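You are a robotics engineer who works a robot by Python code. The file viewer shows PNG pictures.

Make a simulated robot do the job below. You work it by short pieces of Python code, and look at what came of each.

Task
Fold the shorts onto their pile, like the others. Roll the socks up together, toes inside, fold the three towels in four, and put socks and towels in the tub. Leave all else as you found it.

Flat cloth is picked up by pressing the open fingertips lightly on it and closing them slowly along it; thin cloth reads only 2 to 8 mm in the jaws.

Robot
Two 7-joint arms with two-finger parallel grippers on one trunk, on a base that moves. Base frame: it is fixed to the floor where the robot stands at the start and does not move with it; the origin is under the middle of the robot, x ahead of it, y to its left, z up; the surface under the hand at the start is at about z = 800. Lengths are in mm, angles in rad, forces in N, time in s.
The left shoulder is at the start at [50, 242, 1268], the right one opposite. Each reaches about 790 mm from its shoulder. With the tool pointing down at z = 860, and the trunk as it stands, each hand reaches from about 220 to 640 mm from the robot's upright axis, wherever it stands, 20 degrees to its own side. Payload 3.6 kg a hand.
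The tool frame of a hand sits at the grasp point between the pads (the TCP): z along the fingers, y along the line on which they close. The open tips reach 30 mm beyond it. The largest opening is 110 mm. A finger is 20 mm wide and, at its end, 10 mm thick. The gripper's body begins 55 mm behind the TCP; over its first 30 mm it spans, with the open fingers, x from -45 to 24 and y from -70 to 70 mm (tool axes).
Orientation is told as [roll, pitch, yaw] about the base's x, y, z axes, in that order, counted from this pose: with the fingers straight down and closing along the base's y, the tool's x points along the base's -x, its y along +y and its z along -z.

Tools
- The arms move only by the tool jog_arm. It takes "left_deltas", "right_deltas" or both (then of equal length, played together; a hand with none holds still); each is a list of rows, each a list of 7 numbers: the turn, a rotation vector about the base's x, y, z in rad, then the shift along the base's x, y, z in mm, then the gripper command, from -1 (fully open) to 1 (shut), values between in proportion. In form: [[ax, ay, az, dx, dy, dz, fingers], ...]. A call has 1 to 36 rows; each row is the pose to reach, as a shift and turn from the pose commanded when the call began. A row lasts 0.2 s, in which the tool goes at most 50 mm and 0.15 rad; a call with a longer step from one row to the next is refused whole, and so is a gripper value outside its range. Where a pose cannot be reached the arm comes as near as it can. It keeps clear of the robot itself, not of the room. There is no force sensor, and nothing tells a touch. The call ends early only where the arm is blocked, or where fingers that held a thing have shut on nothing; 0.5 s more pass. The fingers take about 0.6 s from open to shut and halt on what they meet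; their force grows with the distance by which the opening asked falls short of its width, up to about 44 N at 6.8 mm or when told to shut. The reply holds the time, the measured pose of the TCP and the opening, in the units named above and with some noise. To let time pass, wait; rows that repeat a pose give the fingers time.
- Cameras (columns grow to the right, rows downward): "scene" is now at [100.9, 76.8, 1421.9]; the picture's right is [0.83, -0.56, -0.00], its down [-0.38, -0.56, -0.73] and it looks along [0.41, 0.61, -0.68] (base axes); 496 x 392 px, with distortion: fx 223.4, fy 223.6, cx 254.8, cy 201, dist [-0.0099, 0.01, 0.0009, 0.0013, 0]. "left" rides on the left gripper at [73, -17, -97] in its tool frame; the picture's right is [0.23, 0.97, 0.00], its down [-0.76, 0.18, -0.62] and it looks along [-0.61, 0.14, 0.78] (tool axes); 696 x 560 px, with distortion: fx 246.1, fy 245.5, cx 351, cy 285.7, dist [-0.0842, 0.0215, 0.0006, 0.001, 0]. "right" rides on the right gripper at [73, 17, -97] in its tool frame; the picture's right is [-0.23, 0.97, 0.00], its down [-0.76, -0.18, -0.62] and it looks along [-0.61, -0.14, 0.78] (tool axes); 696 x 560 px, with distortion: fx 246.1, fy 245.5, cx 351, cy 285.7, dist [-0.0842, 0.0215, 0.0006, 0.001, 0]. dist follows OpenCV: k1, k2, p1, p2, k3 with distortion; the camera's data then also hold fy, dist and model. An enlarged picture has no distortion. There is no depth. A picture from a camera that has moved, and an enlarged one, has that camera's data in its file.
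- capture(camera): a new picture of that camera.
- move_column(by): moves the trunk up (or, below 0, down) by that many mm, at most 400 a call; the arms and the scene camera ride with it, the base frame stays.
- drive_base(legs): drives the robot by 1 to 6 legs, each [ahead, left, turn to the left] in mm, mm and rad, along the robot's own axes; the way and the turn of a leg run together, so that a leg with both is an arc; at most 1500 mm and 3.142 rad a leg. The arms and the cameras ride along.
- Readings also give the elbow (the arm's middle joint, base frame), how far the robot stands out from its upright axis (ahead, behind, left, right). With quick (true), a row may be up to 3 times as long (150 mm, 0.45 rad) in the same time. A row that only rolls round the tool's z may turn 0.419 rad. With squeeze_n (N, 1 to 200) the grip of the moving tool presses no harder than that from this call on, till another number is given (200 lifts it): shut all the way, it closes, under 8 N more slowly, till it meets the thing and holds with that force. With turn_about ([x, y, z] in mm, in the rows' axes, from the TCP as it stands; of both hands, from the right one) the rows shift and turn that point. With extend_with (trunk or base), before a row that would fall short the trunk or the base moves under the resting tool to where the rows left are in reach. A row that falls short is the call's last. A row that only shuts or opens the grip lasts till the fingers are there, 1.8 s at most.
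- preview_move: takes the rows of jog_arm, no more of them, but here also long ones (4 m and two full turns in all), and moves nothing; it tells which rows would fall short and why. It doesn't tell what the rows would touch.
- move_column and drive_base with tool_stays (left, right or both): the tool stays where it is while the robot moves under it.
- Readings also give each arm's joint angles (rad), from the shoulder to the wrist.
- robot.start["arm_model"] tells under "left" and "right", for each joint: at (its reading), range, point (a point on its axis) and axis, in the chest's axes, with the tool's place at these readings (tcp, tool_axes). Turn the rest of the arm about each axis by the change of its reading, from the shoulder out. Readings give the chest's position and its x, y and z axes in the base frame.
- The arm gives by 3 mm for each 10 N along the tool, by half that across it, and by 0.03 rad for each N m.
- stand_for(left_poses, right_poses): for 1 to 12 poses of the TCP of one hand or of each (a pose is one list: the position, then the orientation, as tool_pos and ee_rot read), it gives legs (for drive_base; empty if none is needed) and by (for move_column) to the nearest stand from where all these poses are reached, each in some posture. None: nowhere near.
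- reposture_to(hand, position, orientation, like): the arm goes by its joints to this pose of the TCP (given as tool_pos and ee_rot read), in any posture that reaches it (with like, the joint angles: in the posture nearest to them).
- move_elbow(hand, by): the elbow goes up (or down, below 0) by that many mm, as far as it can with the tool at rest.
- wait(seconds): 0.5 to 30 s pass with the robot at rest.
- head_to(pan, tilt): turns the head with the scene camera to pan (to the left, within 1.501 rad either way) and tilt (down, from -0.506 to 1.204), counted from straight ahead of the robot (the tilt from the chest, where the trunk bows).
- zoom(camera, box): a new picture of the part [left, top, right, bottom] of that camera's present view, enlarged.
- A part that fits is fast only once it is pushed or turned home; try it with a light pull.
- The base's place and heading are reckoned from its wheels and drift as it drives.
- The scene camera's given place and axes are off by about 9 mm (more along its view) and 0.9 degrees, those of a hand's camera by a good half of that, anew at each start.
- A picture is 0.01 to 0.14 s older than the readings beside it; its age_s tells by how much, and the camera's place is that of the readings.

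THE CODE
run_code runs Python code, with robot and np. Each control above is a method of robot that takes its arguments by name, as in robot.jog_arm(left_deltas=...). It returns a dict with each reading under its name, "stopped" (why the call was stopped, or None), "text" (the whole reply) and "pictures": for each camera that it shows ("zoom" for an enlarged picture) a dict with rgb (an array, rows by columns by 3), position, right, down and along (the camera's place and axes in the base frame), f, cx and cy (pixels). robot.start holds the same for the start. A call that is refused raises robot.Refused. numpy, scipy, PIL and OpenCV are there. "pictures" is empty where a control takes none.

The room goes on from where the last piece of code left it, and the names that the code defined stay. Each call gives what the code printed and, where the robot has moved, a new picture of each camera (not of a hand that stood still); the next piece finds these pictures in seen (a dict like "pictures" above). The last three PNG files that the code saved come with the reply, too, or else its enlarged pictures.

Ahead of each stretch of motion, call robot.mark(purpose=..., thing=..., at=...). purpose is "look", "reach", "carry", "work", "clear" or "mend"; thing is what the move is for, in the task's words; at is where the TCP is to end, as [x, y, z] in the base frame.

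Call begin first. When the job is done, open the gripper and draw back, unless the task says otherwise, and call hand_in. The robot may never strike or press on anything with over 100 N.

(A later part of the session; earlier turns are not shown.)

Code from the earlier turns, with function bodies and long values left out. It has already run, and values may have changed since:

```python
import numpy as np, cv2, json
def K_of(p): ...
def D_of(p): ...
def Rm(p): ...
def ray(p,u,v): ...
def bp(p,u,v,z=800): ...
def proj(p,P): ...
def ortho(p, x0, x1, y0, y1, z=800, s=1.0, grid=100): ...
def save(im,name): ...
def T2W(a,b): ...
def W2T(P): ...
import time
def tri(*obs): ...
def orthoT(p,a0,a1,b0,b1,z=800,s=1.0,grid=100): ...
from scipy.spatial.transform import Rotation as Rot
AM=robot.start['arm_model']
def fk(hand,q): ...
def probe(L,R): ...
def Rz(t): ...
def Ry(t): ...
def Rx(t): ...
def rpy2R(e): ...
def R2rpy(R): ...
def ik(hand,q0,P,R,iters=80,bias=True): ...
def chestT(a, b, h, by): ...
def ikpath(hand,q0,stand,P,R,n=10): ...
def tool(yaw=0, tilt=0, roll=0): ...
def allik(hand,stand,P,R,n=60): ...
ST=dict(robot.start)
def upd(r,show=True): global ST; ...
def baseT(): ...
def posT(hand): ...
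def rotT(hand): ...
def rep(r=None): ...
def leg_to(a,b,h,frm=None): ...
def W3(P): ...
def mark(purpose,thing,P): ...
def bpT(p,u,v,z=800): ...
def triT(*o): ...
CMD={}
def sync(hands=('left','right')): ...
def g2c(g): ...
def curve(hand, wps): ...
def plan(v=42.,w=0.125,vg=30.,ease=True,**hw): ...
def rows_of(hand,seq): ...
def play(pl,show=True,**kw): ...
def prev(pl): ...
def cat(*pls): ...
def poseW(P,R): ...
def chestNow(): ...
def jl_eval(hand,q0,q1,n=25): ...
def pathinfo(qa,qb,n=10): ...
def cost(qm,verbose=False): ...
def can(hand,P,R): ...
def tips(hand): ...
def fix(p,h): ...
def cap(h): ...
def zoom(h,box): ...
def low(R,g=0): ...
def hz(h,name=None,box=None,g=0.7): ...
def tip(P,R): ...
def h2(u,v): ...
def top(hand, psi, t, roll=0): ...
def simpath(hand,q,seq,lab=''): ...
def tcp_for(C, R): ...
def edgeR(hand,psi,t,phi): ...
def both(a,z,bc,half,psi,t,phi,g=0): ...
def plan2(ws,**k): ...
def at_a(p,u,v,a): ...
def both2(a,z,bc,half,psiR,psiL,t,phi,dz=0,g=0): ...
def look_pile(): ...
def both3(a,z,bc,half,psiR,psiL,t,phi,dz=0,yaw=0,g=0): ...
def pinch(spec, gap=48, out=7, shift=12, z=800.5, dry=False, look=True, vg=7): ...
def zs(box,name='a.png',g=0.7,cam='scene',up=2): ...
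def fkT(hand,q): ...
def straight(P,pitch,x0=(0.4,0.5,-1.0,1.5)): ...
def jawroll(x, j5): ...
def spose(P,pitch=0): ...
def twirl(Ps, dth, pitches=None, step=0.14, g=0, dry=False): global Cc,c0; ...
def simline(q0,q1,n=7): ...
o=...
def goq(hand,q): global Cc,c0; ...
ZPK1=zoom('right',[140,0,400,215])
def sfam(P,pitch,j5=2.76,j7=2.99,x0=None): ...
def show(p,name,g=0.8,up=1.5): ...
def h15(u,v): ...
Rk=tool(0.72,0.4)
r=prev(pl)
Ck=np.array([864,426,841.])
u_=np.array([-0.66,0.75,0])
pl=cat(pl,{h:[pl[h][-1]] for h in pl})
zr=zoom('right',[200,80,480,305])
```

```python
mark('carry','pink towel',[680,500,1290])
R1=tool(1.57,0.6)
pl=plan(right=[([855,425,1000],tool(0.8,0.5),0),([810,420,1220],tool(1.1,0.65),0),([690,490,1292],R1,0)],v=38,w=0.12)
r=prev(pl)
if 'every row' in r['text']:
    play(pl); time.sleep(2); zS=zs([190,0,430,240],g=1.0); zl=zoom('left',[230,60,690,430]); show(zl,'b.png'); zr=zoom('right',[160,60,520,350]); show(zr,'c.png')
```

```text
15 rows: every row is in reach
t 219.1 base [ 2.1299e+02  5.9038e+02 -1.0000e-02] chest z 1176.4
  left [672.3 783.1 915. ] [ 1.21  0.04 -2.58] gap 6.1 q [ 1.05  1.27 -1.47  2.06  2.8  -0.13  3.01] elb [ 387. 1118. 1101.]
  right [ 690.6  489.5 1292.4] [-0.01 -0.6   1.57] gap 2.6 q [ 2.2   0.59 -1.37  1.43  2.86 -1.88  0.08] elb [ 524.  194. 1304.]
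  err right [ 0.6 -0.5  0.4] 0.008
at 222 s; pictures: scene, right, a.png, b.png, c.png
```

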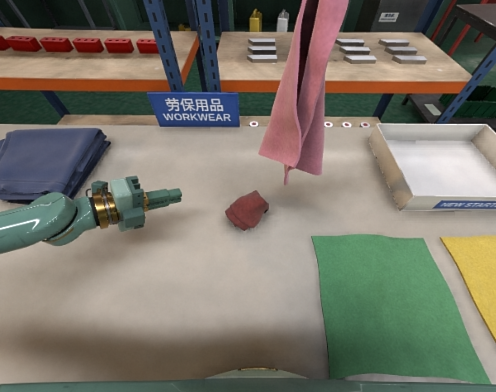

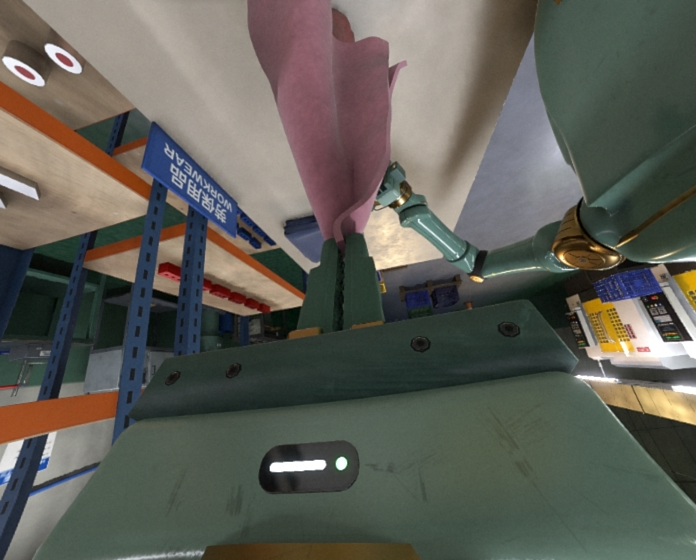

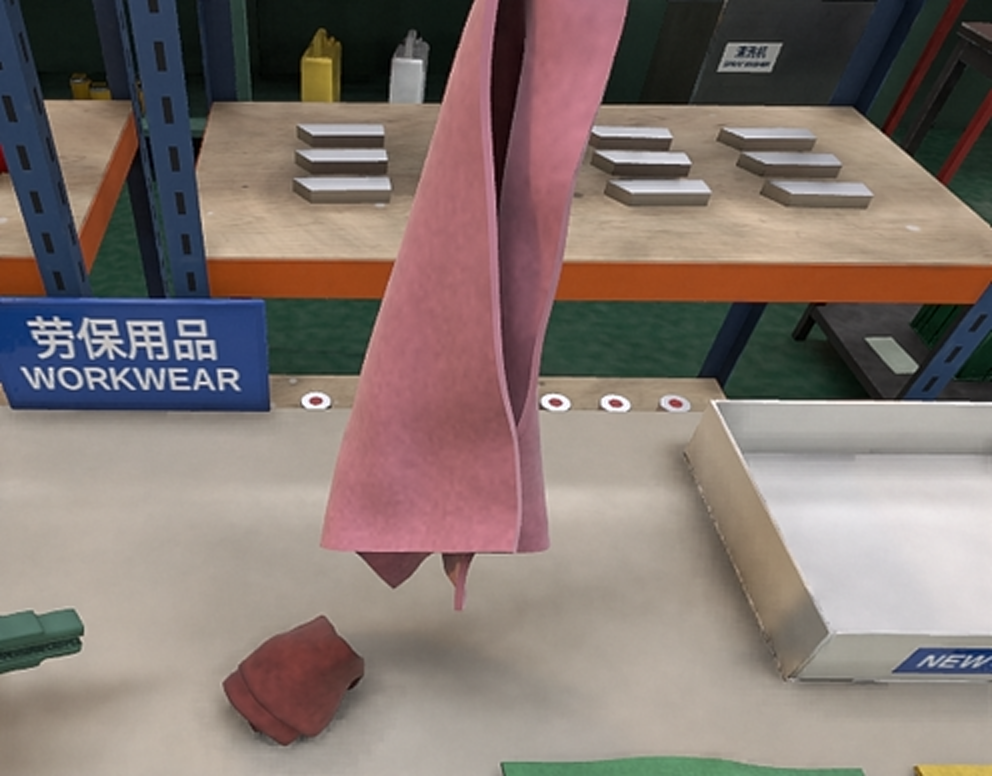

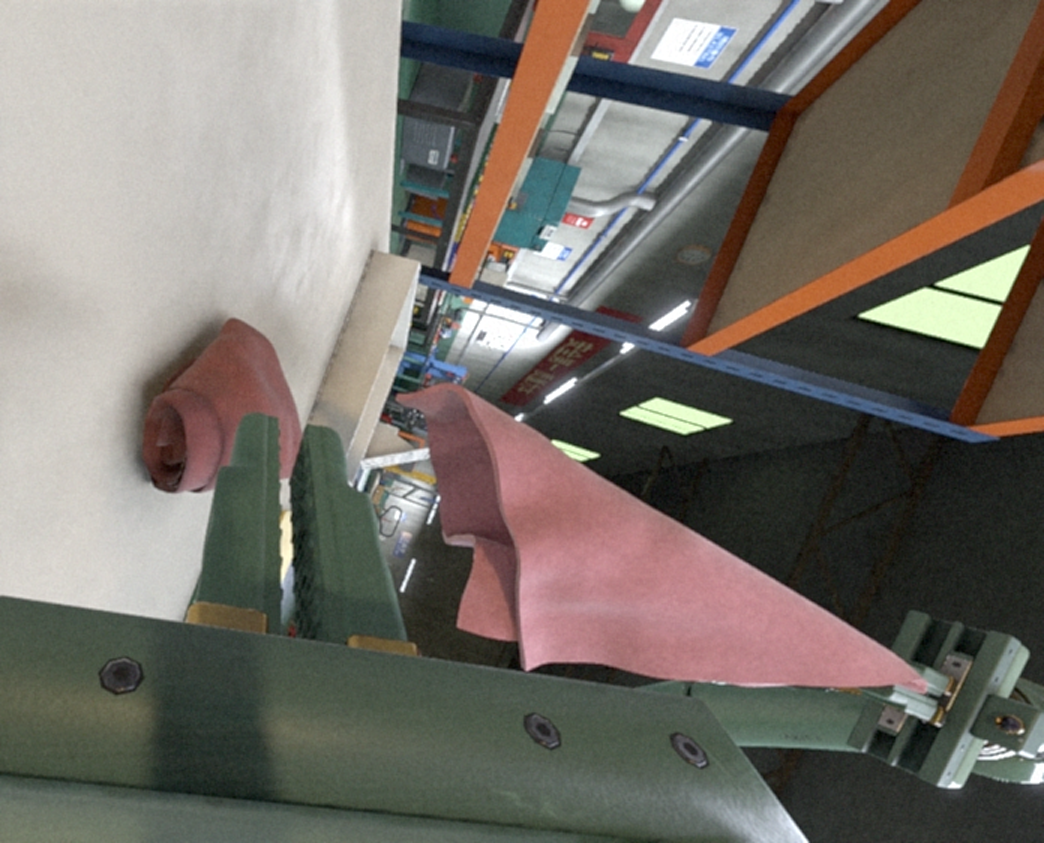

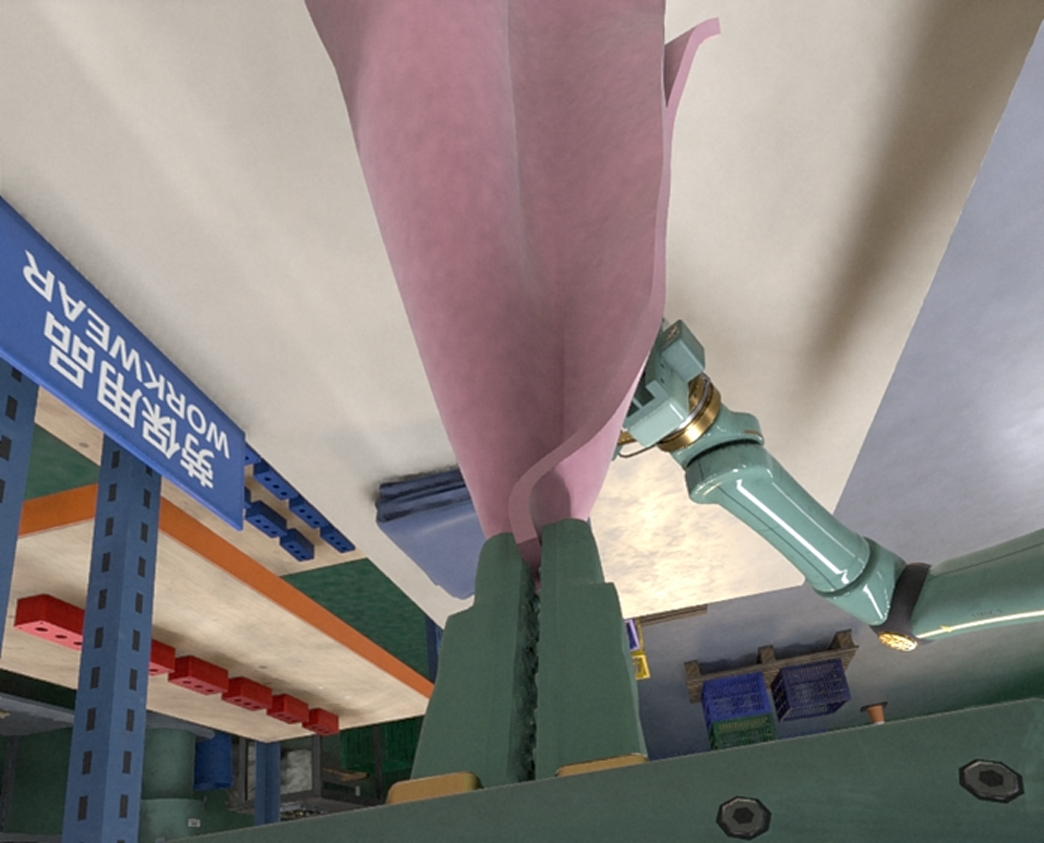

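```python
print('K1',triT((zS,*h2(517,552)),(zl,*h15(524,670))), triT((zS,*h2(517,552)),(zr,*h15(719,20))),triT((zl,*h15(524,670)),(zr,*h15(719,20))))
print('K2',triT((zS,*h2(459,610)),(zl,*h15(458,627))))
print('far',triT((zS,*h2(395,588)),(zl,*h15(397,397))))
def curve3(p1,pts1,p2,pts2):
    # match points of curve 1 to polyline 2 by least ray distance
    pts2=np.array(pts2,float); dense=np.vstack([np.linspace(pts2[i],pts2[i+1],25) for i in range(len(pts2)-1)])
    for uv in pts1:
        best=min((tri((p1,*uv),(p2,*w))[1].sum(),k) for k,w in enumerate(dense))
        print(np.round(uv),triT((p1,*uv),(p2,*dense[best[1]])))
curve3(zS,[h2(u,552) for u in (490,450,400,360,325)],zl,[h15(*x) for x in [(524,670),(520,610),(520,560),(505,515),(495,465),(470,410),(462,390)]])
curve3(zS,[h2(*x) for x in [(518,500),(516,430),(503,350),(497,220)]],zl,[h15(*x) for x in [(524,670),(560,660),(620,666),(690,681),(780,687),(900,688)]])
z2=zs([235,90,345,200],'a.png',g=1.0)
```

```text
K1 (array([ 599.4,  497. , 1075.3]), array([4.5, 4.5])) (array([ 603. ,  510.9, 1081.7]), array([17.6, 17.6])) (array([ 609.8,  536.7, 1064.8]), array([0.8, 0.8]))
K2 (array([ 612.8,  512. , 1018. ]), array([4.9, 4.9]))
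far (array([739.6, 529.8, 909.4]), array([19.3, 19.3]))
[245. 276.] (array([ 602. ,  508. , 1071.8]), array([4., 4.]))
[225. 276.] (array([ 606. ,  524.9, 1066.4]), array([3.1, 3.1]))
[200. 276.] (array([ 611.2,  547. , 1059.4]), array([1.9, 1.9]))
[180. 276.] (array([ 615.6,  565.4, 1053.6]), array([0.9, 0.9]))
[162. 276.] (array([ 619.5,  582.3, 1048.2]), array([0., 0.]))
[259. 250.] (array([ 611.9,  497.1, 1089. ]), array([0.1, 0.1]))
[258. 215.] (array([ 626.3,  501.4, 1115.1]), array([0.1, 0.1]))
[251. 175.] (array([ 636.6,  511.8, 1145.9]), array([0.2, 0.2]))
[248. 110.] (array([ 650.4,  520.3, 1187.9]), array([0.4, 0.4]))
at 225 s; pictures: a.png
```

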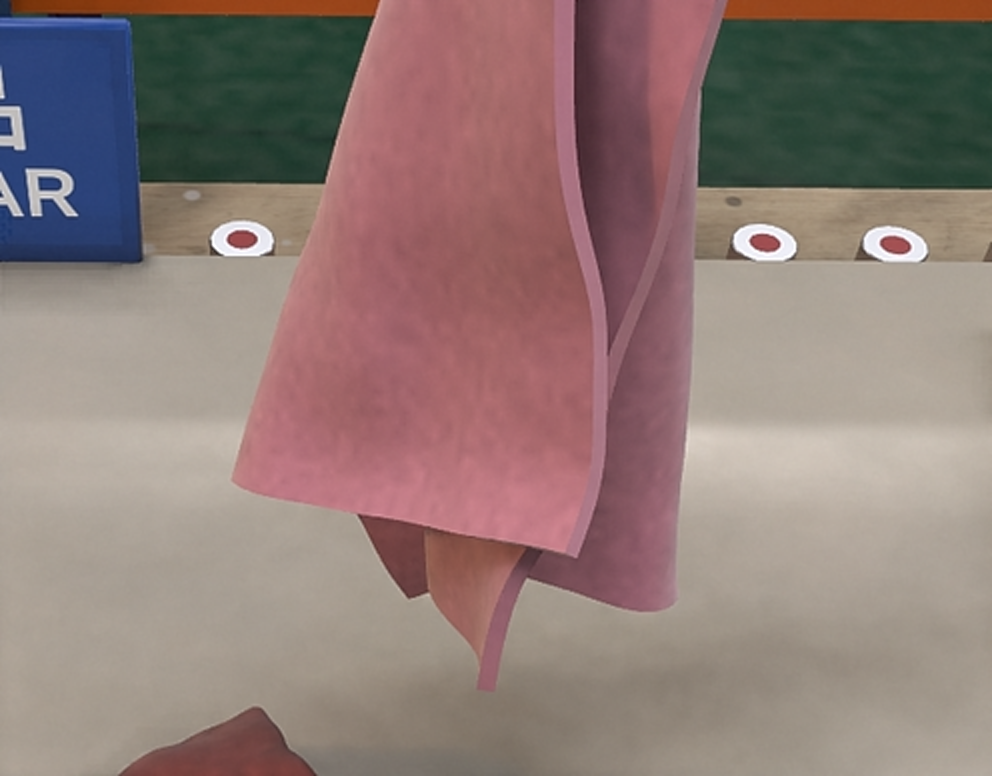

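```python
import time
time.sleep(2)
p=cap('scene')
print(rep())
save(__import__('PIL.Image',fromlist=['x']).fromarray(p['rgb']).resize((992,784)),'s0.png')
import inspect
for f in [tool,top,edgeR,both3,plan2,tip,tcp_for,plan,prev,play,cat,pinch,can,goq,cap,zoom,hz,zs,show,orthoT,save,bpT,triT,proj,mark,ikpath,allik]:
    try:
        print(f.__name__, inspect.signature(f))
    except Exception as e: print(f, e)
```

```text
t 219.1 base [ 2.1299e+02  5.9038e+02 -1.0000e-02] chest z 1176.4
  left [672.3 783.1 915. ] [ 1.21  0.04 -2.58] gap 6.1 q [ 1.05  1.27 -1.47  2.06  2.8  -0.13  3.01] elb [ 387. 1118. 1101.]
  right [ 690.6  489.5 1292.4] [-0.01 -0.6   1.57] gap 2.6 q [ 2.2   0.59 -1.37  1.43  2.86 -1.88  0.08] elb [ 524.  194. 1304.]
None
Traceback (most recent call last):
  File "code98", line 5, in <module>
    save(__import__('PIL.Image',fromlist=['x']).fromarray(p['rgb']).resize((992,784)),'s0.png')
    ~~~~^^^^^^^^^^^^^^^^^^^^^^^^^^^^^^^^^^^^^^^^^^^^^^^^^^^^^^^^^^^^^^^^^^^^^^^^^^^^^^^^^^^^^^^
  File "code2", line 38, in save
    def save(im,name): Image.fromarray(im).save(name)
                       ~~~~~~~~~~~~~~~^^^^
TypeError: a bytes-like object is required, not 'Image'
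at 227 s; pictures: none, as the robot has not moved
```

```python
import inspect
p=cap('scene')
save(cv2.resize(p['rgb'],(992,784),interpolation=cv2.INTER_CUBIC),'s0.png')
q=cap('left'); save(q['rgb'],'l0.png')
r=cap('right'); save(r['rgb'],'r0.png')
```

```text
at 230 s; pictures: s0.png, l0.png, r0.png
```

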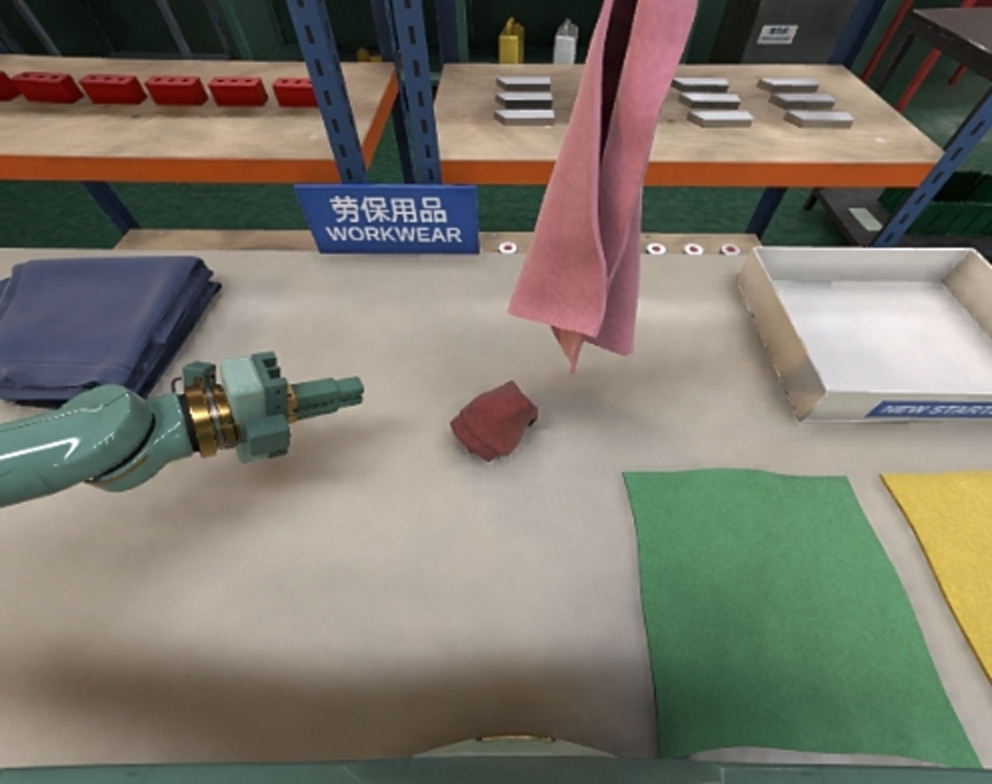

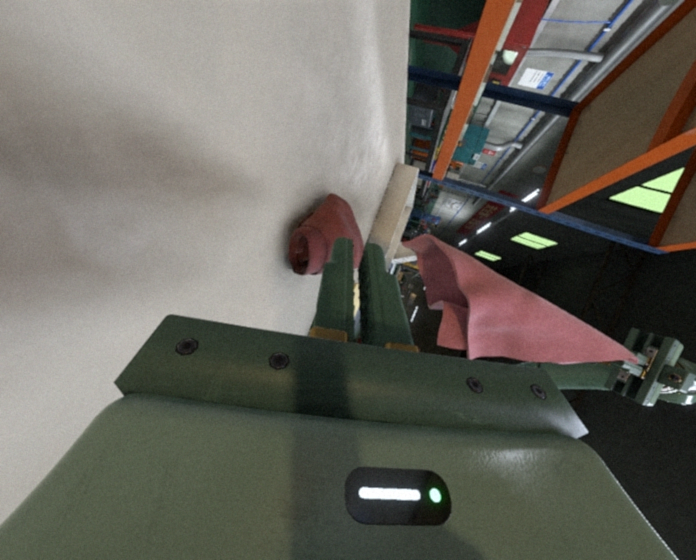

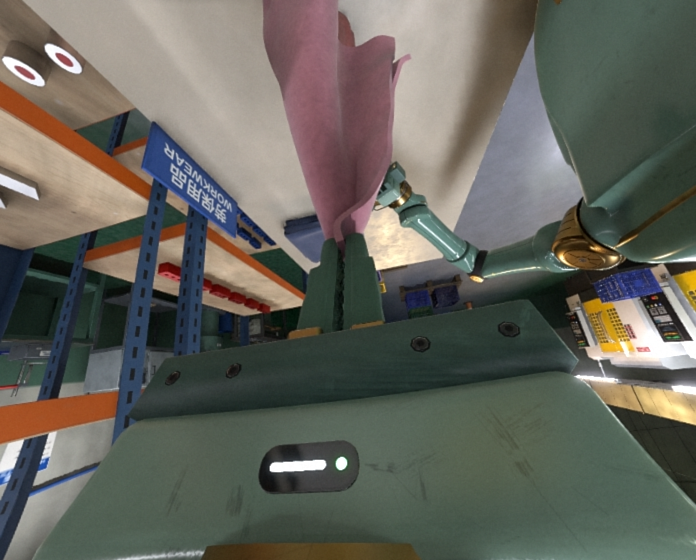

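```python
ps=zs([220,90,360,200],'a.png')
pl_=hz('left','b.png',[390,220,560,380])
pr_=hz('right','c.png',[270,0,440,170])
for p in (ps,pl_,pr_): print(p['rgb'].shape)
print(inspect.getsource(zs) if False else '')
```

```text
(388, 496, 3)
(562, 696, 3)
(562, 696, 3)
at 230 s; pictures: a.png, b.png, c.png
```

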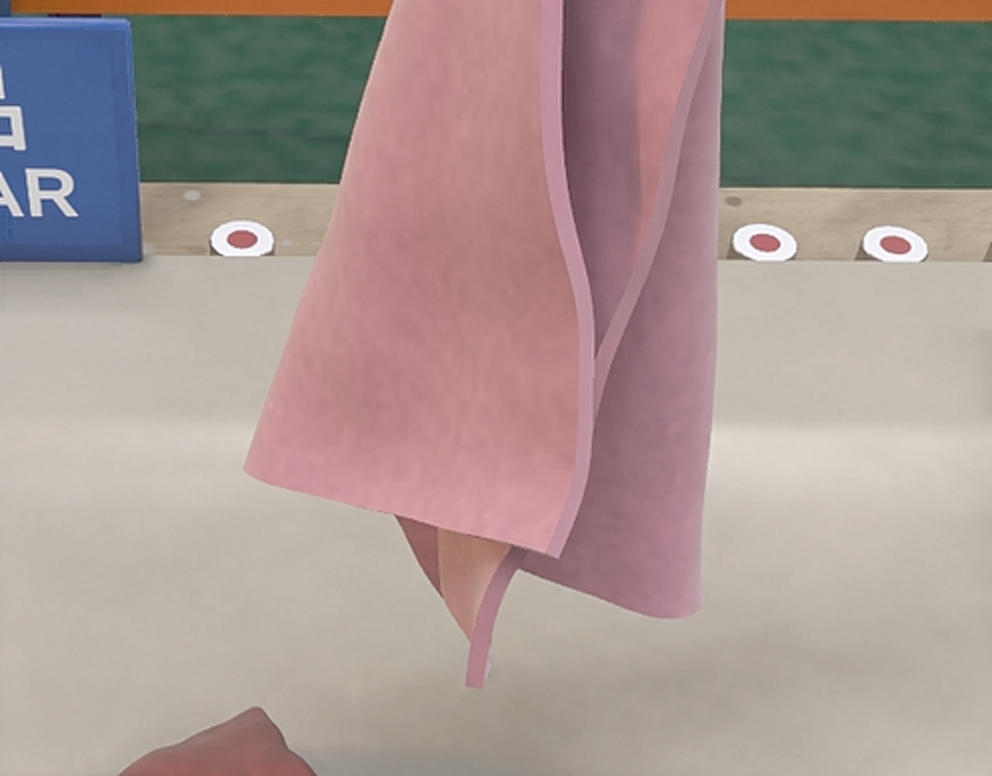

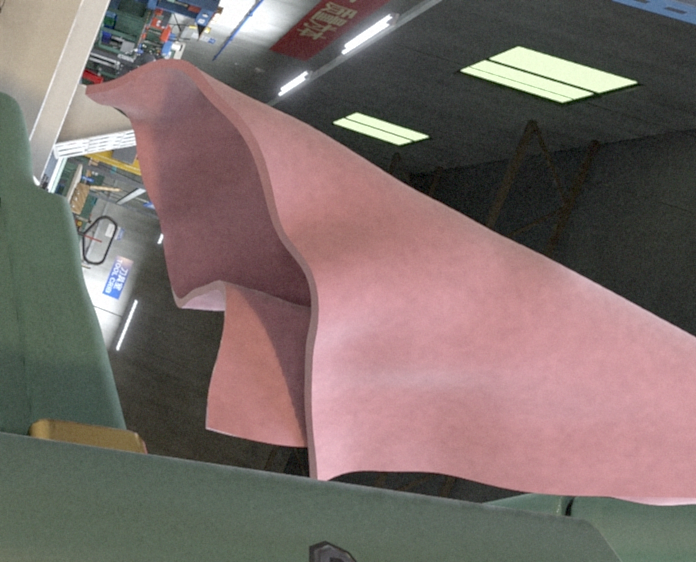

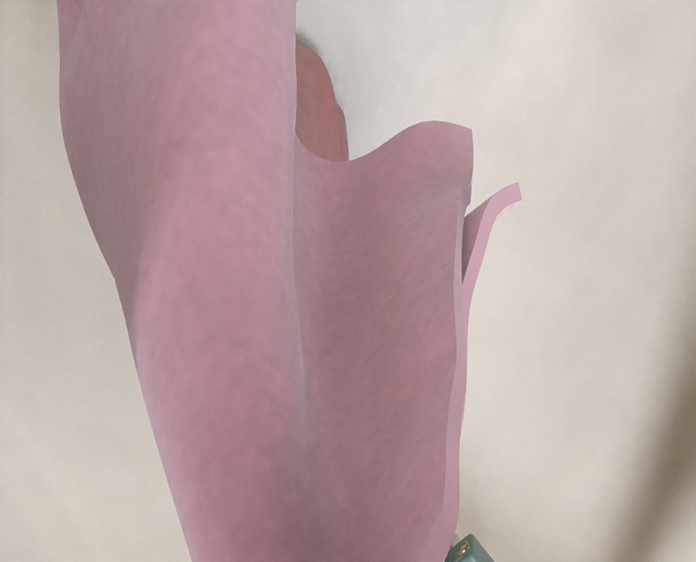

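```python
print(h2(553,556))
K1=triT((ps,*h2(553,556)),(pr_,519,192)); print('K1',K1)
K2=triT((ps,*h2(475,687)),(pr_,472,128),(pl_,207,429)); print('K2',K2)
print(triT((ps,*h2(475,687)),(pr_,472,128)),triT((ps,*h2(475,687)),(pl_,207,429)),triT((pr_,472,128),(pl_,207,429)))
print(CMD)
print(ST.keys())
```

```text
(276.25, 277.75)
K1 (array([ 606.1,  525.1, 1070.3]), array([5., 5.]))
K2 (array([ 611.5,  534.2, 1019.8]), array([4.2, 3.9, 0.6]))
(array([ 611.7,  534.2, 1018.8]), array([4., 4.])) (array([ 609.7,  531.4, 1019.9]), array([1.7, 1.7])) (array([ 613. ,  538. , 1019.2]), array([0.7, 0.7]))
{'left': [array([671.67517919, 783.54450224, 915.16857647]), array([[ 0.84890842,  0.15643263,  0.50485972],
       [ 0.527025  , -0.3228025 , -0.78615723],
       [ 0.03998933,  0.93344919, -0.35647366]]), 7.0], 'right': [array([ 690.,  490., 1292.]), array([[-6.57236795e-04, -9.99999683e-01,  4.49639884e-04],
       [-8.25335353e-01,  7.96326711e-04,  5.64642294e-01],
       [-5.64642473e-01,  1.11022302e-16, -8.25335615e-01]]), 0.0]}
dict_keys(['stopped', 'text', 'time_s', 'left_tool_pos', 'left_ee_rot', 'left_finger_gap', 'left_joint angles', 'left_elbow', 'right_tool_pos', 'right_ee_rot', 'right_finger_gap', 'right_joint angles', 'right_elbow', 'trunk travel left (down, up)', 'robot x, y, heading', 'stands out', 'chest position', 'chest axes', 'head pan, tilt', 'pictures', 'arm_model', "right joints allow a turn about the tool's z of", "left joints allow a turn about the tool's z of", 'stopped in row 6 (right hand)'])
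at 230 s; pictures: none, as the robot has not moved
```

```python
am=robot.start['arm_model']
for h in ('left','right'):
    print(h,[j['range'] for j in am[h]['joints']] if isinstance(am[h],dict) and 'joints' in am[h] else am[h])
print(ST['stands out'],ST['trunk travel left (down, up)'])
Cc,c0=chestNow()
print(Cc,c0,baseT())
print(np.round(tool(-1.57,1.57),2)); print(np.round(tool(1.57,-1.57),2))
print(ik.__doc__,ikpath.__doc__,allik.__doc__)
qL=np.array(ST['left_joint angles']); qR=np.array(ST['right_joint angles'])
print(ik('right',qR,np.array([650,470,1292.]),tool(0.4,0.6)))
```

```text
left {'at': [1.16239, -0.24906, 1.37445, 2.05443, 1.12521, 2.32234, 0.57945], 'range': [[-1.15192, 2.96706], [-0.40143, 2.56563], [-2.56563, 2.56563], [0.03491, 2.51327], [-2.86234, 2.86234], [-2.86234, 2.86234], [-3.00197, 3.00197]], 'point': [[19.4, 173.5, 0.2], [19.4, 241.5, 0.3], [102.6, 218.5, -35.7], [305.7, 192.4, -117.3], [319.0, 287.0, -102.8], [289.9, 474.3, -53.4], [294.9, 474.5, -108.1]], 'axis': [[0.0, -1.0, -0.0001], [0.3967, -0.0001, 0.9179], [-0.8896, 0.2464, 0.3845], [0.345, -0.1892, 0.9194], [0.1487, -0.9561, -0.2525], [-0.5211, -0.7237, 0.4525], [-0.0905, -0.0033, 0.9959]], 'slides': [False, False, False, False, False, False, False], 'tcp': [307.1, 474.9, -242.6], 'tool_axes': [[-0.9959, 0.0054, -0.0905], [0.005, 1.0, 0.0037], [0.0905, 0.0033, -0.9959]]}
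right {'at': [1.77291, 0.05986, -1.91061, 1.82247, -1.94953, 1.44164, -1.81951], 'range': [[-1.15192, 2.96706], [-0.40143, 2.56563], [-2.56563, 2.56563], [0.03491, 2.51327], [-2.86234, 2.86234], [-2.86234, 2.86234], [-3.00197, 3.00197]], 'point': [[19.4, -173.8, 0.2], [19.4, -241.9, 0.2], [110.9, -247.5, 19.0], [328.0, -233.1, 53.7], [345.0, -142.6, 24.3], [320.5, 38.8, -45.2], [325.1, 39.0, -100.0]], 'axis': [[0.0, -1.0, -0.0001], [0.2012, 0.0001, -0.9795], [0.9778, -0.0598, 0.2009], [-0.1702, 0.3327, 0.9276], [-0.125, 0.9264, -0.3552], [-0.7945, 0.2149, -0.568], [0.0838, 0.0035, -0.9965]], 'slides': [False, False, False, False, False, False, False], 'tcp': [336.5, 39.5, -234.6], 'tool_axes': [[-0.9965, -0.0001, -0.0839], [-0.0004, 1.0, 0.0035], [0.0838, 0.0035, -0.9965]]}
[540.0, 290.0, 600.0, 460.0] [-290.0, 473.0]
[[ 9.87466120e-01  1.01287440e-02  1.57505781e-01]
 [-1.00297426e-02  9.99948688e-01 -1.42339693e-03]
 [-1.57512117e-01 -1.74186209e-04  9.87517039e-01]] [ 266.46943524  588.14876527 1176.4       ] [ 2.12988343e+02  5.90383211e+02 -1.10000000e-02]
[[-0.  1.  0.]
 [ 0.  0. -1.]
 [-1.  0. -0.]]
[[-0. -1. -0.]
 [-0.  0. -1.]
 [ 1.  0. -0.]]
None None None
(array([ 2.83086852, -0.27366496, -2.18440188,  0.32491   ,  2.82216708,
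       -0.77663533,  0.69628838]), np.float64(870.6970844560115), np.float64(1.196268558182509), array([[ 1.94000000e+01, -1.73800000e+02,  2.00000000e-01],
       [ 1.93940661e+01, -2.41900000e+02,  1.96531340e-01],
       [ 4.68946974e+01, -2.16617544e+02,  8.59960810e+01],
       [ 1.25085179e+02, -1.34634233e+02,  2.74963923e+02],
       [ 1.54388237e+02, -1.07156873e+02,  3.62883975e+02],
       [ 2.39009038e+02, -7.80043391e+00,  5.08843140e+02],
       [ 2.82372688e+02,  2.41769981e+01,  5.19855759e+02]]))
at 230 s; pictures: none, as the robot has not moved
```

```python
stand=baseT()
o=ikpath('right',qR,stand,np.array([650,470,1292.]),tool(0.4,0.6)); print(o)
o=allik('left',stand,np.array([600,560,1030.]),tool(-1.2,1.57)); print(o)
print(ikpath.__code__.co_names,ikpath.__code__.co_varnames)
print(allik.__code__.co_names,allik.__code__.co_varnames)
```

```text
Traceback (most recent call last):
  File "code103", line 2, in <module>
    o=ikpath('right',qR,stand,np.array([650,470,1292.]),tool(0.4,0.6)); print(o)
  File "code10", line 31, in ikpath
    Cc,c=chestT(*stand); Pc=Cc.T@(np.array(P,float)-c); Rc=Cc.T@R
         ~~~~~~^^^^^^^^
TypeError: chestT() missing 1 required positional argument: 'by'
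at 230 s; pictures: none, as the robot has not moved
```

```python
print(chestT(*baseT(),-90))
print(fkT('right',qR)); print(fkT('left',qL))
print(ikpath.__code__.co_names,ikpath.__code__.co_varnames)
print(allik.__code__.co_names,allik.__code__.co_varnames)
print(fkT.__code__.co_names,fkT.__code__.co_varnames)
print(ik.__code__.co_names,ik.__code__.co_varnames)
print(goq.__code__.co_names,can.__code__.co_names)
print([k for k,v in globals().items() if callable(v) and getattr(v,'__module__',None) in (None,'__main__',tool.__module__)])
```

```text
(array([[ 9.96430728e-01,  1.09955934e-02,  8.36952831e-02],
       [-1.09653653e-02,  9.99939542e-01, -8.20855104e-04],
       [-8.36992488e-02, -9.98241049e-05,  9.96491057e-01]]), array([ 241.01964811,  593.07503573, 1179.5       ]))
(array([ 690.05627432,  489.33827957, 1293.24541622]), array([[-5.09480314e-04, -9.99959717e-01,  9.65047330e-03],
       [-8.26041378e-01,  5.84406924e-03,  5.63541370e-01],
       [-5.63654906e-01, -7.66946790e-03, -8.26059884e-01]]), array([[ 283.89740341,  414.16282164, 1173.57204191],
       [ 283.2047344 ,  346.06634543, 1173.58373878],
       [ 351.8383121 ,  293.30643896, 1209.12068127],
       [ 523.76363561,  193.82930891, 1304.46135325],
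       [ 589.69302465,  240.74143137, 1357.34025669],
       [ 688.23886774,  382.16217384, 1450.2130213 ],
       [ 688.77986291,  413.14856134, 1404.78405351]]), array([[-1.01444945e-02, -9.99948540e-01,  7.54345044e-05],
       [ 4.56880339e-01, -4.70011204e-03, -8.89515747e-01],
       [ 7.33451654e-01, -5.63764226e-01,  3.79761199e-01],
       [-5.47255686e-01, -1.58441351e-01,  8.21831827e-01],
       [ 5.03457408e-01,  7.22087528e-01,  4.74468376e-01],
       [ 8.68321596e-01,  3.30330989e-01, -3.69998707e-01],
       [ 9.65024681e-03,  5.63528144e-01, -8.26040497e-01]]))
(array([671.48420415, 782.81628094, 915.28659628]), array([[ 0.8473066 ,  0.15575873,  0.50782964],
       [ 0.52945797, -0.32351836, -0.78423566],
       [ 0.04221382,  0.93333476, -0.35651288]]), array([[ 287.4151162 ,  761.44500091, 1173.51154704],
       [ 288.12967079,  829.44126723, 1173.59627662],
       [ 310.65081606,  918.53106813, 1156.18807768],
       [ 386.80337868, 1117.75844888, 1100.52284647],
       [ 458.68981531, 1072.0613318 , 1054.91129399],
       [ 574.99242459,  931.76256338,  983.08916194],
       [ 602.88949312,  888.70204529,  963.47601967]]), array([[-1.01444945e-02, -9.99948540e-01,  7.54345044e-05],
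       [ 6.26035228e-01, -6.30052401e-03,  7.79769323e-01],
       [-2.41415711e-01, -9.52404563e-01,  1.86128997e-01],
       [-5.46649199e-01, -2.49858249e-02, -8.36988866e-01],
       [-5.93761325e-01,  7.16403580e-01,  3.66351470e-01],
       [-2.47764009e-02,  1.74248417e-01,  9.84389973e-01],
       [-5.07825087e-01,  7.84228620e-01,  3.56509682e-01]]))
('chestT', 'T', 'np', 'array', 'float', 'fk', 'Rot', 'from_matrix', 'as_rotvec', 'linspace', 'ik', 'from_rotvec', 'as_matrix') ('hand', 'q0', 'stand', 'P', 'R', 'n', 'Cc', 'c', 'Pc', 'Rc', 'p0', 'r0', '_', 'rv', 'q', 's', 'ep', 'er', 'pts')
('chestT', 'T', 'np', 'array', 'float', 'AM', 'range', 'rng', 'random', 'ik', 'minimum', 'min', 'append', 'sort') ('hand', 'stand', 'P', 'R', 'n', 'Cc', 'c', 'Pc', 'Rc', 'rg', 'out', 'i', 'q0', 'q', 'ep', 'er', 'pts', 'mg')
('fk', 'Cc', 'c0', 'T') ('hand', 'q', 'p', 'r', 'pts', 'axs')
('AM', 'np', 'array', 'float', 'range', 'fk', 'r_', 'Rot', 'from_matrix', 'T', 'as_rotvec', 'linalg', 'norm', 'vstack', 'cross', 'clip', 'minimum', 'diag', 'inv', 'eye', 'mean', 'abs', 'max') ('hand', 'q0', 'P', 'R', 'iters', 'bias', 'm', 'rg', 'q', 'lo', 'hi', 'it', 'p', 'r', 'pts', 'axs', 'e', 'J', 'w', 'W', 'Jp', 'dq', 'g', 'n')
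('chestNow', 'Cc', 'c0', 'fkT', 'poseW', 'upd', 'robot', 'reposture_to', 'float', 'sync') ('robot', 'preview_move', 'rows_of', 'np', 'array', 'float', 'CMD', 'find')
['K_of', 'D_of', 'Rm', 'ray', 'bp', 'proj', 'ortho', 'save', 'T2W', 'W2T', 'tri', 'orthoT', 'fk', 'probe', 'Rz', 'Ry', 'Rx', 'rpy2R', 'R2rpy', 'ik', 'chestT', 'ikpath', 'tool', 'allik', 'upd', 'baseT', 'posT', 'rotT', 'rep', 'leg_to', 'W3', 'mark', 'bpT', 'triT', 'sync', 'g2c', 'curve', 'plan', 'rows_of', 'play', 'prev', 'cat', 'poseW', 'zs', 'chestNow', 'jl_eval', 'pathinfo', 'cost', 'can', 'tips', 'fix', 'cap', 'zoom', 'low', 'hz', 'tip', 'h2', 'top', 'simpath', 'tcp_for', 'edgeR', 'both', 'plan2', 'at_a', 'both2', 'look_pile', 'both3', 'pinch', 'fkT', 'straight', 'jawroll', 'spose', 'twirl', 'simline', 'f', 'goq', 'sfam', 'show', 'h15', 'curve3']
at 230 s; pictures: none, as the robot has not moved
```

```python
def simT(hand,q0,wps,n=10,verbose=True,chest=None):
    C_,c_=chest if chest is not None else chestNow()
    q=np.array(q0,float); out=[]
    for P,R in wps:
        p0,r0,_,_=fk(hand,q)
        Pc=C_.T@(np.array(P,float)-c_); Rc=C_.T@R
        rv=Rot.from_matrix(Rc@r0.T).as_rotvec()
        worst=0
        for s in np.linspace(0,1,n+1)[1:]:
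            q,ep,er,pts=ik(hand,q,p0+(Pc-p0)*s,Rot.from_rotvec(rv*s).as_matrix()@r0)
            worst=max(worst,ep+er*200)
        ptsT=(C_@pts.T).T+c_
        if verbose: print(hand,np.round(P),'q',np.round(q,2),'err %.1f'%worst,'elb',np.round(ptsT[3]),'wr',np.round(ptsT[5]))
        out.append((q.copy(),worst))
    return out
def allT(hand,P,R,n=50,chest=None):
    C_,c_=chest if chest is not None else chestNow()
    rg=np.array(AM[hand]['range']); Pc=C_.T@(np.array(P,float)-c_); Rc=C_.T@R
    rng_=np.random.default_rng(0); res=[]
    for i in range(n):
        q,ep,er,pts=ik(hand,rg[:,0]+(rg[:,1]-rg[:,0])*rng_.random(7),Pc,Rc)
        if ep<1 and er<0.01:
            mg=np.minimum(q-rg[:,0],rg[:,1]-q).min()
            if all(np.abs(q-r[1]).max()>0.5 for r in res): res.append((mg,q,(C_@pts.T).T+c_))
    res.sort(key=lambda r:-r[0])
    for mg,q,pts in res[:6]: print('  mg %.2f'%mg,np.round(q,2),'elb',np.round(pts[3]),'wr',np.round(pts[5]))
    return res
for rot in (-0.8,-1.2,-1.57):
    print('rot',rot)
    simT('right',qR,[((680,470,1280),tool(1.57+rot,0.6)),((600,460,1130),tool(-0.8,0.2)),((600,470,1130),tool(-1.57,-0.3))])
for yaw in (-0.8,-1.2,-1.57):
    for nm,R in (('below',tool(yaw,1.57)),('above',tool(yaw+np.pi,-1.57))):
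        print(yaw,nm); allT('left',(660,560,1020),R,30)
```

```text
rot -0.8
right [ 680  470 1280] q [ 2.24  0.72 -1.34  1.81  2.4  -1.75  0.98] err 0.2 elb [ 499.  160. 1304.] wr [ 603.  395. 1437.]
right [ 600  460 1130] q [ 2.54  0.51 -1.96  2.09  2.57 -1.71  2.7 ] err 0.1 elb [ 487.  217. 1373.] wr [ 574.  487. 1316.]
right [ 600  470 1130] q [ 2.7   0.63 -2.24  2.09  2.73 -1.17  2.89] err 0.3 elb [ 446.  179. 1382.] wr [ 600.  414. 1311.]
rot -1.2
right [ 680  470 1280] q [ 2.44  0.66 -1.56  1.86  2.32 -1.73  1.41] err 0.2 elb [ 480.  175. 1347.] wr [ 580.  431. 1437.]
right [ 600  460 1130] q [ 2.56  0.5  -1.98  2.09  2.57 -1.69  2.68] err 0.1 elb [ 485.  218. 1377.] wr [ 574.  487. 1316.]
right [ 600  470 1130] q [ 2.7   0.63 -2.24  2.09  2.73 -1.17  2.89] err 0.3 elb [ 446.  179. 1382.] wr [ 600.  414. 1311.]
rot -1.57
right [ 680  470 1280] q [ 2.62  0.55 -1.75  1.84  2.35 -1.77  1.8 ] err 0.2 elb [ 463.  206. 1389.] wr [ 573.  470. 1437.]
right [ 600  460 1130] q [ 2.56  0.5  -1.98  2.09  2.57 -1.68  2.68] err 0.1 elb [ 484.  219. 1378.] wr [ 574.  487. 1316.]
right [ 600  470 1130] q [ 2.7   0.63 -2.24  2.09  2.73 -1.17  2.89] err 0.3 elb [ 446.  179. 1382.] wr [ 600.  414. 1311.]
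-0.8 below
  mg 0.27 [ 1.13  0.62 -1.54  2.24 -0.28 -0.94  1.75] elb [ 513.  985. 1021.] wr [ 528.  696. 1020.]
  mg 0.27 [ 0.67  0.51 -1.05  2.24 -0.05 -0.74  1.09] elb [441. 958. 933.] wr [ 528.  696. 1020.]
  mg 0.27 [ 1.5   0.57 -1.92  2.24  2.21  1.16 -1.6 ] elb [ 557.  973. 1101.] wr [ 528.  696. 1020.]
  mg 0.27 [ 0.25  0.13 -0.59  2.24  0.53 -0.78  0.1 ] elb [340. 853. 865.] wr [ 528.  696. 1020.]
  mg 0.21 [ 0.73  0.54 -1.11  2.24  2.65  0.76 -2.35] elb [452. 965. 943.] wr [ 528.  696. 1020.]
  mg 0.04 [ 0.02 -0.35 -0.31  2.24 -2.82  1.1   2.03] elb [274. 715. 882.] wr [ 528.  697. 1020.]
-0.8 above
  mg 0.27 [ 1.12  0.62 -1.53  2.24 -0.28 -0.94 -1.4 ] elb [ 512.  985. 1020.] wr [ 528.  696. 1020.]
  mg 0.27 [ 1.36  0.61 -1.78  2.24  2.26  1.07  1.44] elb [ 542.  981. 1070.] wr [ 528.  696. 1020.]
  mg 0.27 [ 0.51  0.41 -0.88  2.24  0.12 -0.71 -2.38] elb [408. 932. 903.] wr [ 527.  696. 1020.]
  mg 0.04 [ 0.28  0.17 -0.63  2.24  0.48 -0.76 -2.96] elb [348. 865. 868.] wr [ 527.  696. 1020.]
  mg 0.04 [ 0.02 -0.35 -0.31  2.24 -2.82  1.1  -1.11] elb [274. 714. 882.] wr [ 528.  697. 1020.]
  mg 0.04 [ 0.57  0.45 -0.95  2.24  2.82  0.72  0.52] elb [421. 943. 914.] wr [ 528.  696. 1020.]
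-1.2 below
  mg 0.42 [ 1.25  0.73 -1.56  2.09 -0.83 -0.24  2.07] elb [ 514. 1013. 1058.] wr [ 591.  737. 1020.]
  mg 0.42 [ 1.62  0.67 -1.99  2.09  1.82  0.56 -0.81] elb [ 548. 1000. 1134.] wr [ 591.  737. 1020.]
  mg 0.42 [ 1.08  0.72 -1.36  2.09 -0.23 -0.15  1.34] elb [ 496. 1011. 1025.] wr [ 591.  737. 1020.]
  mg 0.42 [ 0.43  0.29 -0.54  2.09 -2.16  0.82  2.33] elb [395. 904. 888.] wr [ 591.  737. 1020.]
  mg 0.42 [ 0.57  0.47 -0.74  2.09  1.32 -0.57 -0.3 ] elb [424. 951. 919.] wr [ 591.  737. 1020.]
  mg 0.34 [ 1.15  0.72 -1.44  2.09  2.53  0.17 -1.54] elb [ 503. 1012. 1038.] wr [ 591.  737. 1020.]
-1.2 above
  mg 0.42 [ 1.09  0.72 -1.37  2.09 -0.28 -0.15 -1.74] elb [ 497. 1011. 1027.] wr [ 591.  737. 1020.]
  mg 0.42 [ 1.37  0.72 -1.69  2.09 -0.97 -0.33 -0.84] elb [ 525. 1012. 1081.] wr [ 591.  737. 1020.]
  mg 0.42 [ 0.46  0.33 -0.58  2.09 -2.15  0.77 -0.77] elb [400. 914. 894.] wr [ 591.  737. 1020.]
  mg 0.08 [ 0.66  0.54 -0.85  2.09  1.24 -0.44  2.93] elb [440. 970. 939.] wr [ 591.  737. 1020.]
  mg 0.07 [ 1.09  0.72 -1.37  2.09  2.8   0.15  1.31] elb [ 497. 1011. 1027.] wr [ 591.  737. 1020.]
  mg 0.04 [ 0.87  0.66 -1.12  2.09  0.87 -0.22 -2.96] elb [472. 998. 984.] wr [ 591.  737. 1020.]
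-1.57 below
  mg 0.67 [ 0.72  0.45 -0.73  1.84 -1.46  0.93  1.84] elb [462. 945. 939.] wr [ 660.  750. 1020.]
  mg 0.67 [ 1.01  0.63 -1.15  1.84 -0.88  0.59  1.62] elb [ 499.  991. 1008.] wr [ 660.  750. 1020.]
  mg 0.67 [ 1.51  0.67 -1.79  1.84  0.3   0.51  0.7 ] elb [ 544.  999. 1111.] wr [ 660.  750. 1020.]
  mg 0.58 [ 0.82  0.53 -0.89  1.84  2.28 -0.78 -0.94] elb [477. 967. 964.] wr [ 660.  750. 1020.]
  mg 0.41 [ 0.48  0.01 -0.25  1.84  1.97 -1.57 -0.51] elb [414. 824. 887.] wr [ 660.  750. 1020.]
  mg 0.34 [ 1.83  0.55 -2.22  1.84 -1.92 -0.75 -2.57] elb [ 568.  970. 1184.] wr [ 660.  750. 1020.]
-1.57 above
  mg 0.67 [ 0.79  0.51 -0.83  1.84 -1.33  0.82 -1.32] elb [472. 960. 956.] wr [ 660.  750. 1020.]
  mg 0.47 [ 1.56  0.66 -1.85  1.84  0.39  0.53 -2.53] elb [ 547.  997. 1120.] wr [ 660.  750. 1020.]
  mg 0.37 [ 1.55  0.67 -1.84  1.84 -2.5  -0.53  0.89] elb [ 547.  998. 1119.] wr [ 660.  750. 1020.]
  mg 0.04 [ 1.15  0.67 -1.33  1.84  2.82 -0.51  1.68] elb [ 513.  999. 1036.] wr [ 660.  750. 1020.]
  mg 0.04 [ 0.44 -0.36  0.06  1.84 -2.64  2.12 -1.78] elb [398. 720. 901.] wr [ 660.  750. 1020.]
  mg 0.04 [ 0.44 -0.36  0.06  1.84  1.96 -2.12  2.82] elb [398. 720. 901.] wr [ 660.  750. 1020.]
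at 230 s; pictures: none, as the robot has not moved
```

```python
RL=tool(1.57,-1.57-0.25); print(np.round(RL,2))
o=simT('left',qL,[((668,650,1005),RL),((666,545,1033),RL),((640,680,1090),tool(1.57,-1.0)),((580,730,1140),tool(1.57,-0.45)),((600,730,1000),tool(1.57,-0.45)),((480,730,930),tool(1.57,-0.45)),((620,730,840),tool(1.57,-0.45))])
o=simT('right',qR,[((625,470,1292),tool(0,0.6)),((600,470,1220),tool(-0.7,0.2)),((580,480,1140),tool(-1.4,-0.45)),((600,480,1000),tool(-1.4,-0.45)),((480,480,930),tool(-1.4,-0.45)),((620,480,840),tool(-1.4,-0.45))])
pl=plan(v=25,w=0.10,left=[(np.array([668,650,1005.]),RL,50)],right=[(np.array([625,470,1292.]),tool(0,0.6),0)])
print(prev(pl))
```

```text
[[ 0.   -1.   -0.  ]
 [ 0.25  0.   -0.97]
 [ 0.97  0.    0.25]]
left [ 668  650 1005] q [ 0.48  0.43 -0.41  1.72  2.6  -1.26  2.09] err 0.3 elb [406. 947. 908.] wr [668. 834. 958.]
left [ 666  545 1033] q [ 0.58  0.23 -0.56  1.73  2.31 -1.04  2.14] err 0.1 elb [437. 885. 903.] wr [666. 729. 986.]
left [ 640  680 1090] q [ 1.34  0.96 -1.03  2.09  2.3  -1.16  2.87] err 0.3 elb [ 481. 1068. 1111.] wr [ 640.  840. 1192.]
left [ 580  730 1140] q [ 2.71  0.89 -2.21  2.21  2.71 -1.19  2.9 ] err 0.3 elb [ 425. 1055. 1343.] wr [ 580.  813. 1311.]
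left [ 600  730 1000] q [ 2.38  0.84 -2.35  2.25  2.21 -0.82  2.84] err 0.2 elb [ 480. 1046. 1293.] wr [ 600.  813. 1171.]
left [480 730 930] q [ 2.27  0.97 -2.53  2.47  1.6  -0.68  2.96] err 95.6 elb [ 465. 1076. 1252.] wr [ 530.  838. 1100.]
left [620 730 840] q [ 1.79  0.8  -2.22  2.02  1.73 -0.68  2.87] err 0.5 elb [ 525. 1035. 1170.] wr [ 620.  813. 1011.]
right [ 625  470 1292] q [ 2.71  0.59 -1.71  1.96  2.48 -1.84  1.92] err 0.2 elb [ 437.  196. 1401.] wr [ 518.  470. 1449.]
right [ 600  470 1220] q [ 2.63  0.48 -1.83  1.89  2.82 -1.97  2.62] err 5.2 elb [ 468.  224. 1395.] wr [ 571.  494. 1406.]
right [ 580  480 1140] q [ 2.48  0.79 -1.97  2.12  2.71 -1.28  2.86] err 0.8 elb [ 463.  141. 1329.] wr [ 594.  399. 1311.]
right [ 600  480 1000] q [ 2.23  0.74 -2.17  2.16  2.28 -0.92  2.74] err 0.2 elb [ 506.  152. 1278.] wr [ 614.  399. 1171.]
right [480 480 930] q [ 2.33  0.59 -2.53  2.47  1.65 -0.41  2.96] err 56.2 elb [ 516.  185. 1307.] wr [ 523.  397. 1110.]
right [620 480 840] q [ 1.77  0.65 -2.18  1.93  1.88 -0.72  2.67] err 0.3 elb [ 544.  173. 1169.] wr [ 634.  399. 1011.]
19 rows: every row is in reach
{'stopped': None, 'text': 'every row is in reach', 'every row is in reach': '', 'pictures': {}}
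at 230 s; pictures: scene
```

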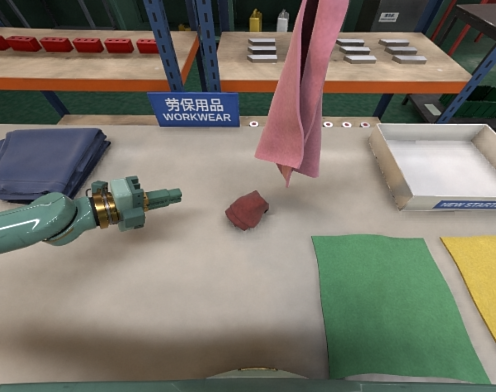

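```python
RL=tool(1.57,-1.57-0.1)
PLg=np.array([668,660,1022.])
pl=plan(v=25,w=0.10,left=[(PLg,RL,50)],right=[(np.array([625,470,1292.]),tool(0,0.6),0)])
prev(pl)
mark('reach','pink towel, second corner',PLg)
r=play(pl)
time.sleep(2)
ps=zs([200,70,360,210],'a.png')
pl_=hz('left','b.png',[220,100,480,340])
pr_=hz('right','c.png',[270,0,440,170])
```

```text
19 rows: every row is in reach
t 234.3 base [ 2.1289e+02  5.9041e+02 -1.0000e-02] chest z 1177.3
  left [ 668.5  659.7 1022. ] [ 3.14  1.47 -1.58] gap 49.3 q [ 0.61  0.63 -0.57  1.8   2.59 -1.1   2.11] elb [426. 999. 950.]
  right [ 625.   469.9 1292.2] [-0.  -0.6  0. ] gap 2.6 q [ 2.69  0.59 -1.68  1.96  2.48 -1.86  1.93] elb [ 441.  196. 1399.]
  err left [ 0.5 -0.3  0. ] 0.005
  err right [ 0.  -0.1  0.2] 0.004
at 237 s; pictures: scene, right, left, a.png, b.png, c.png
```

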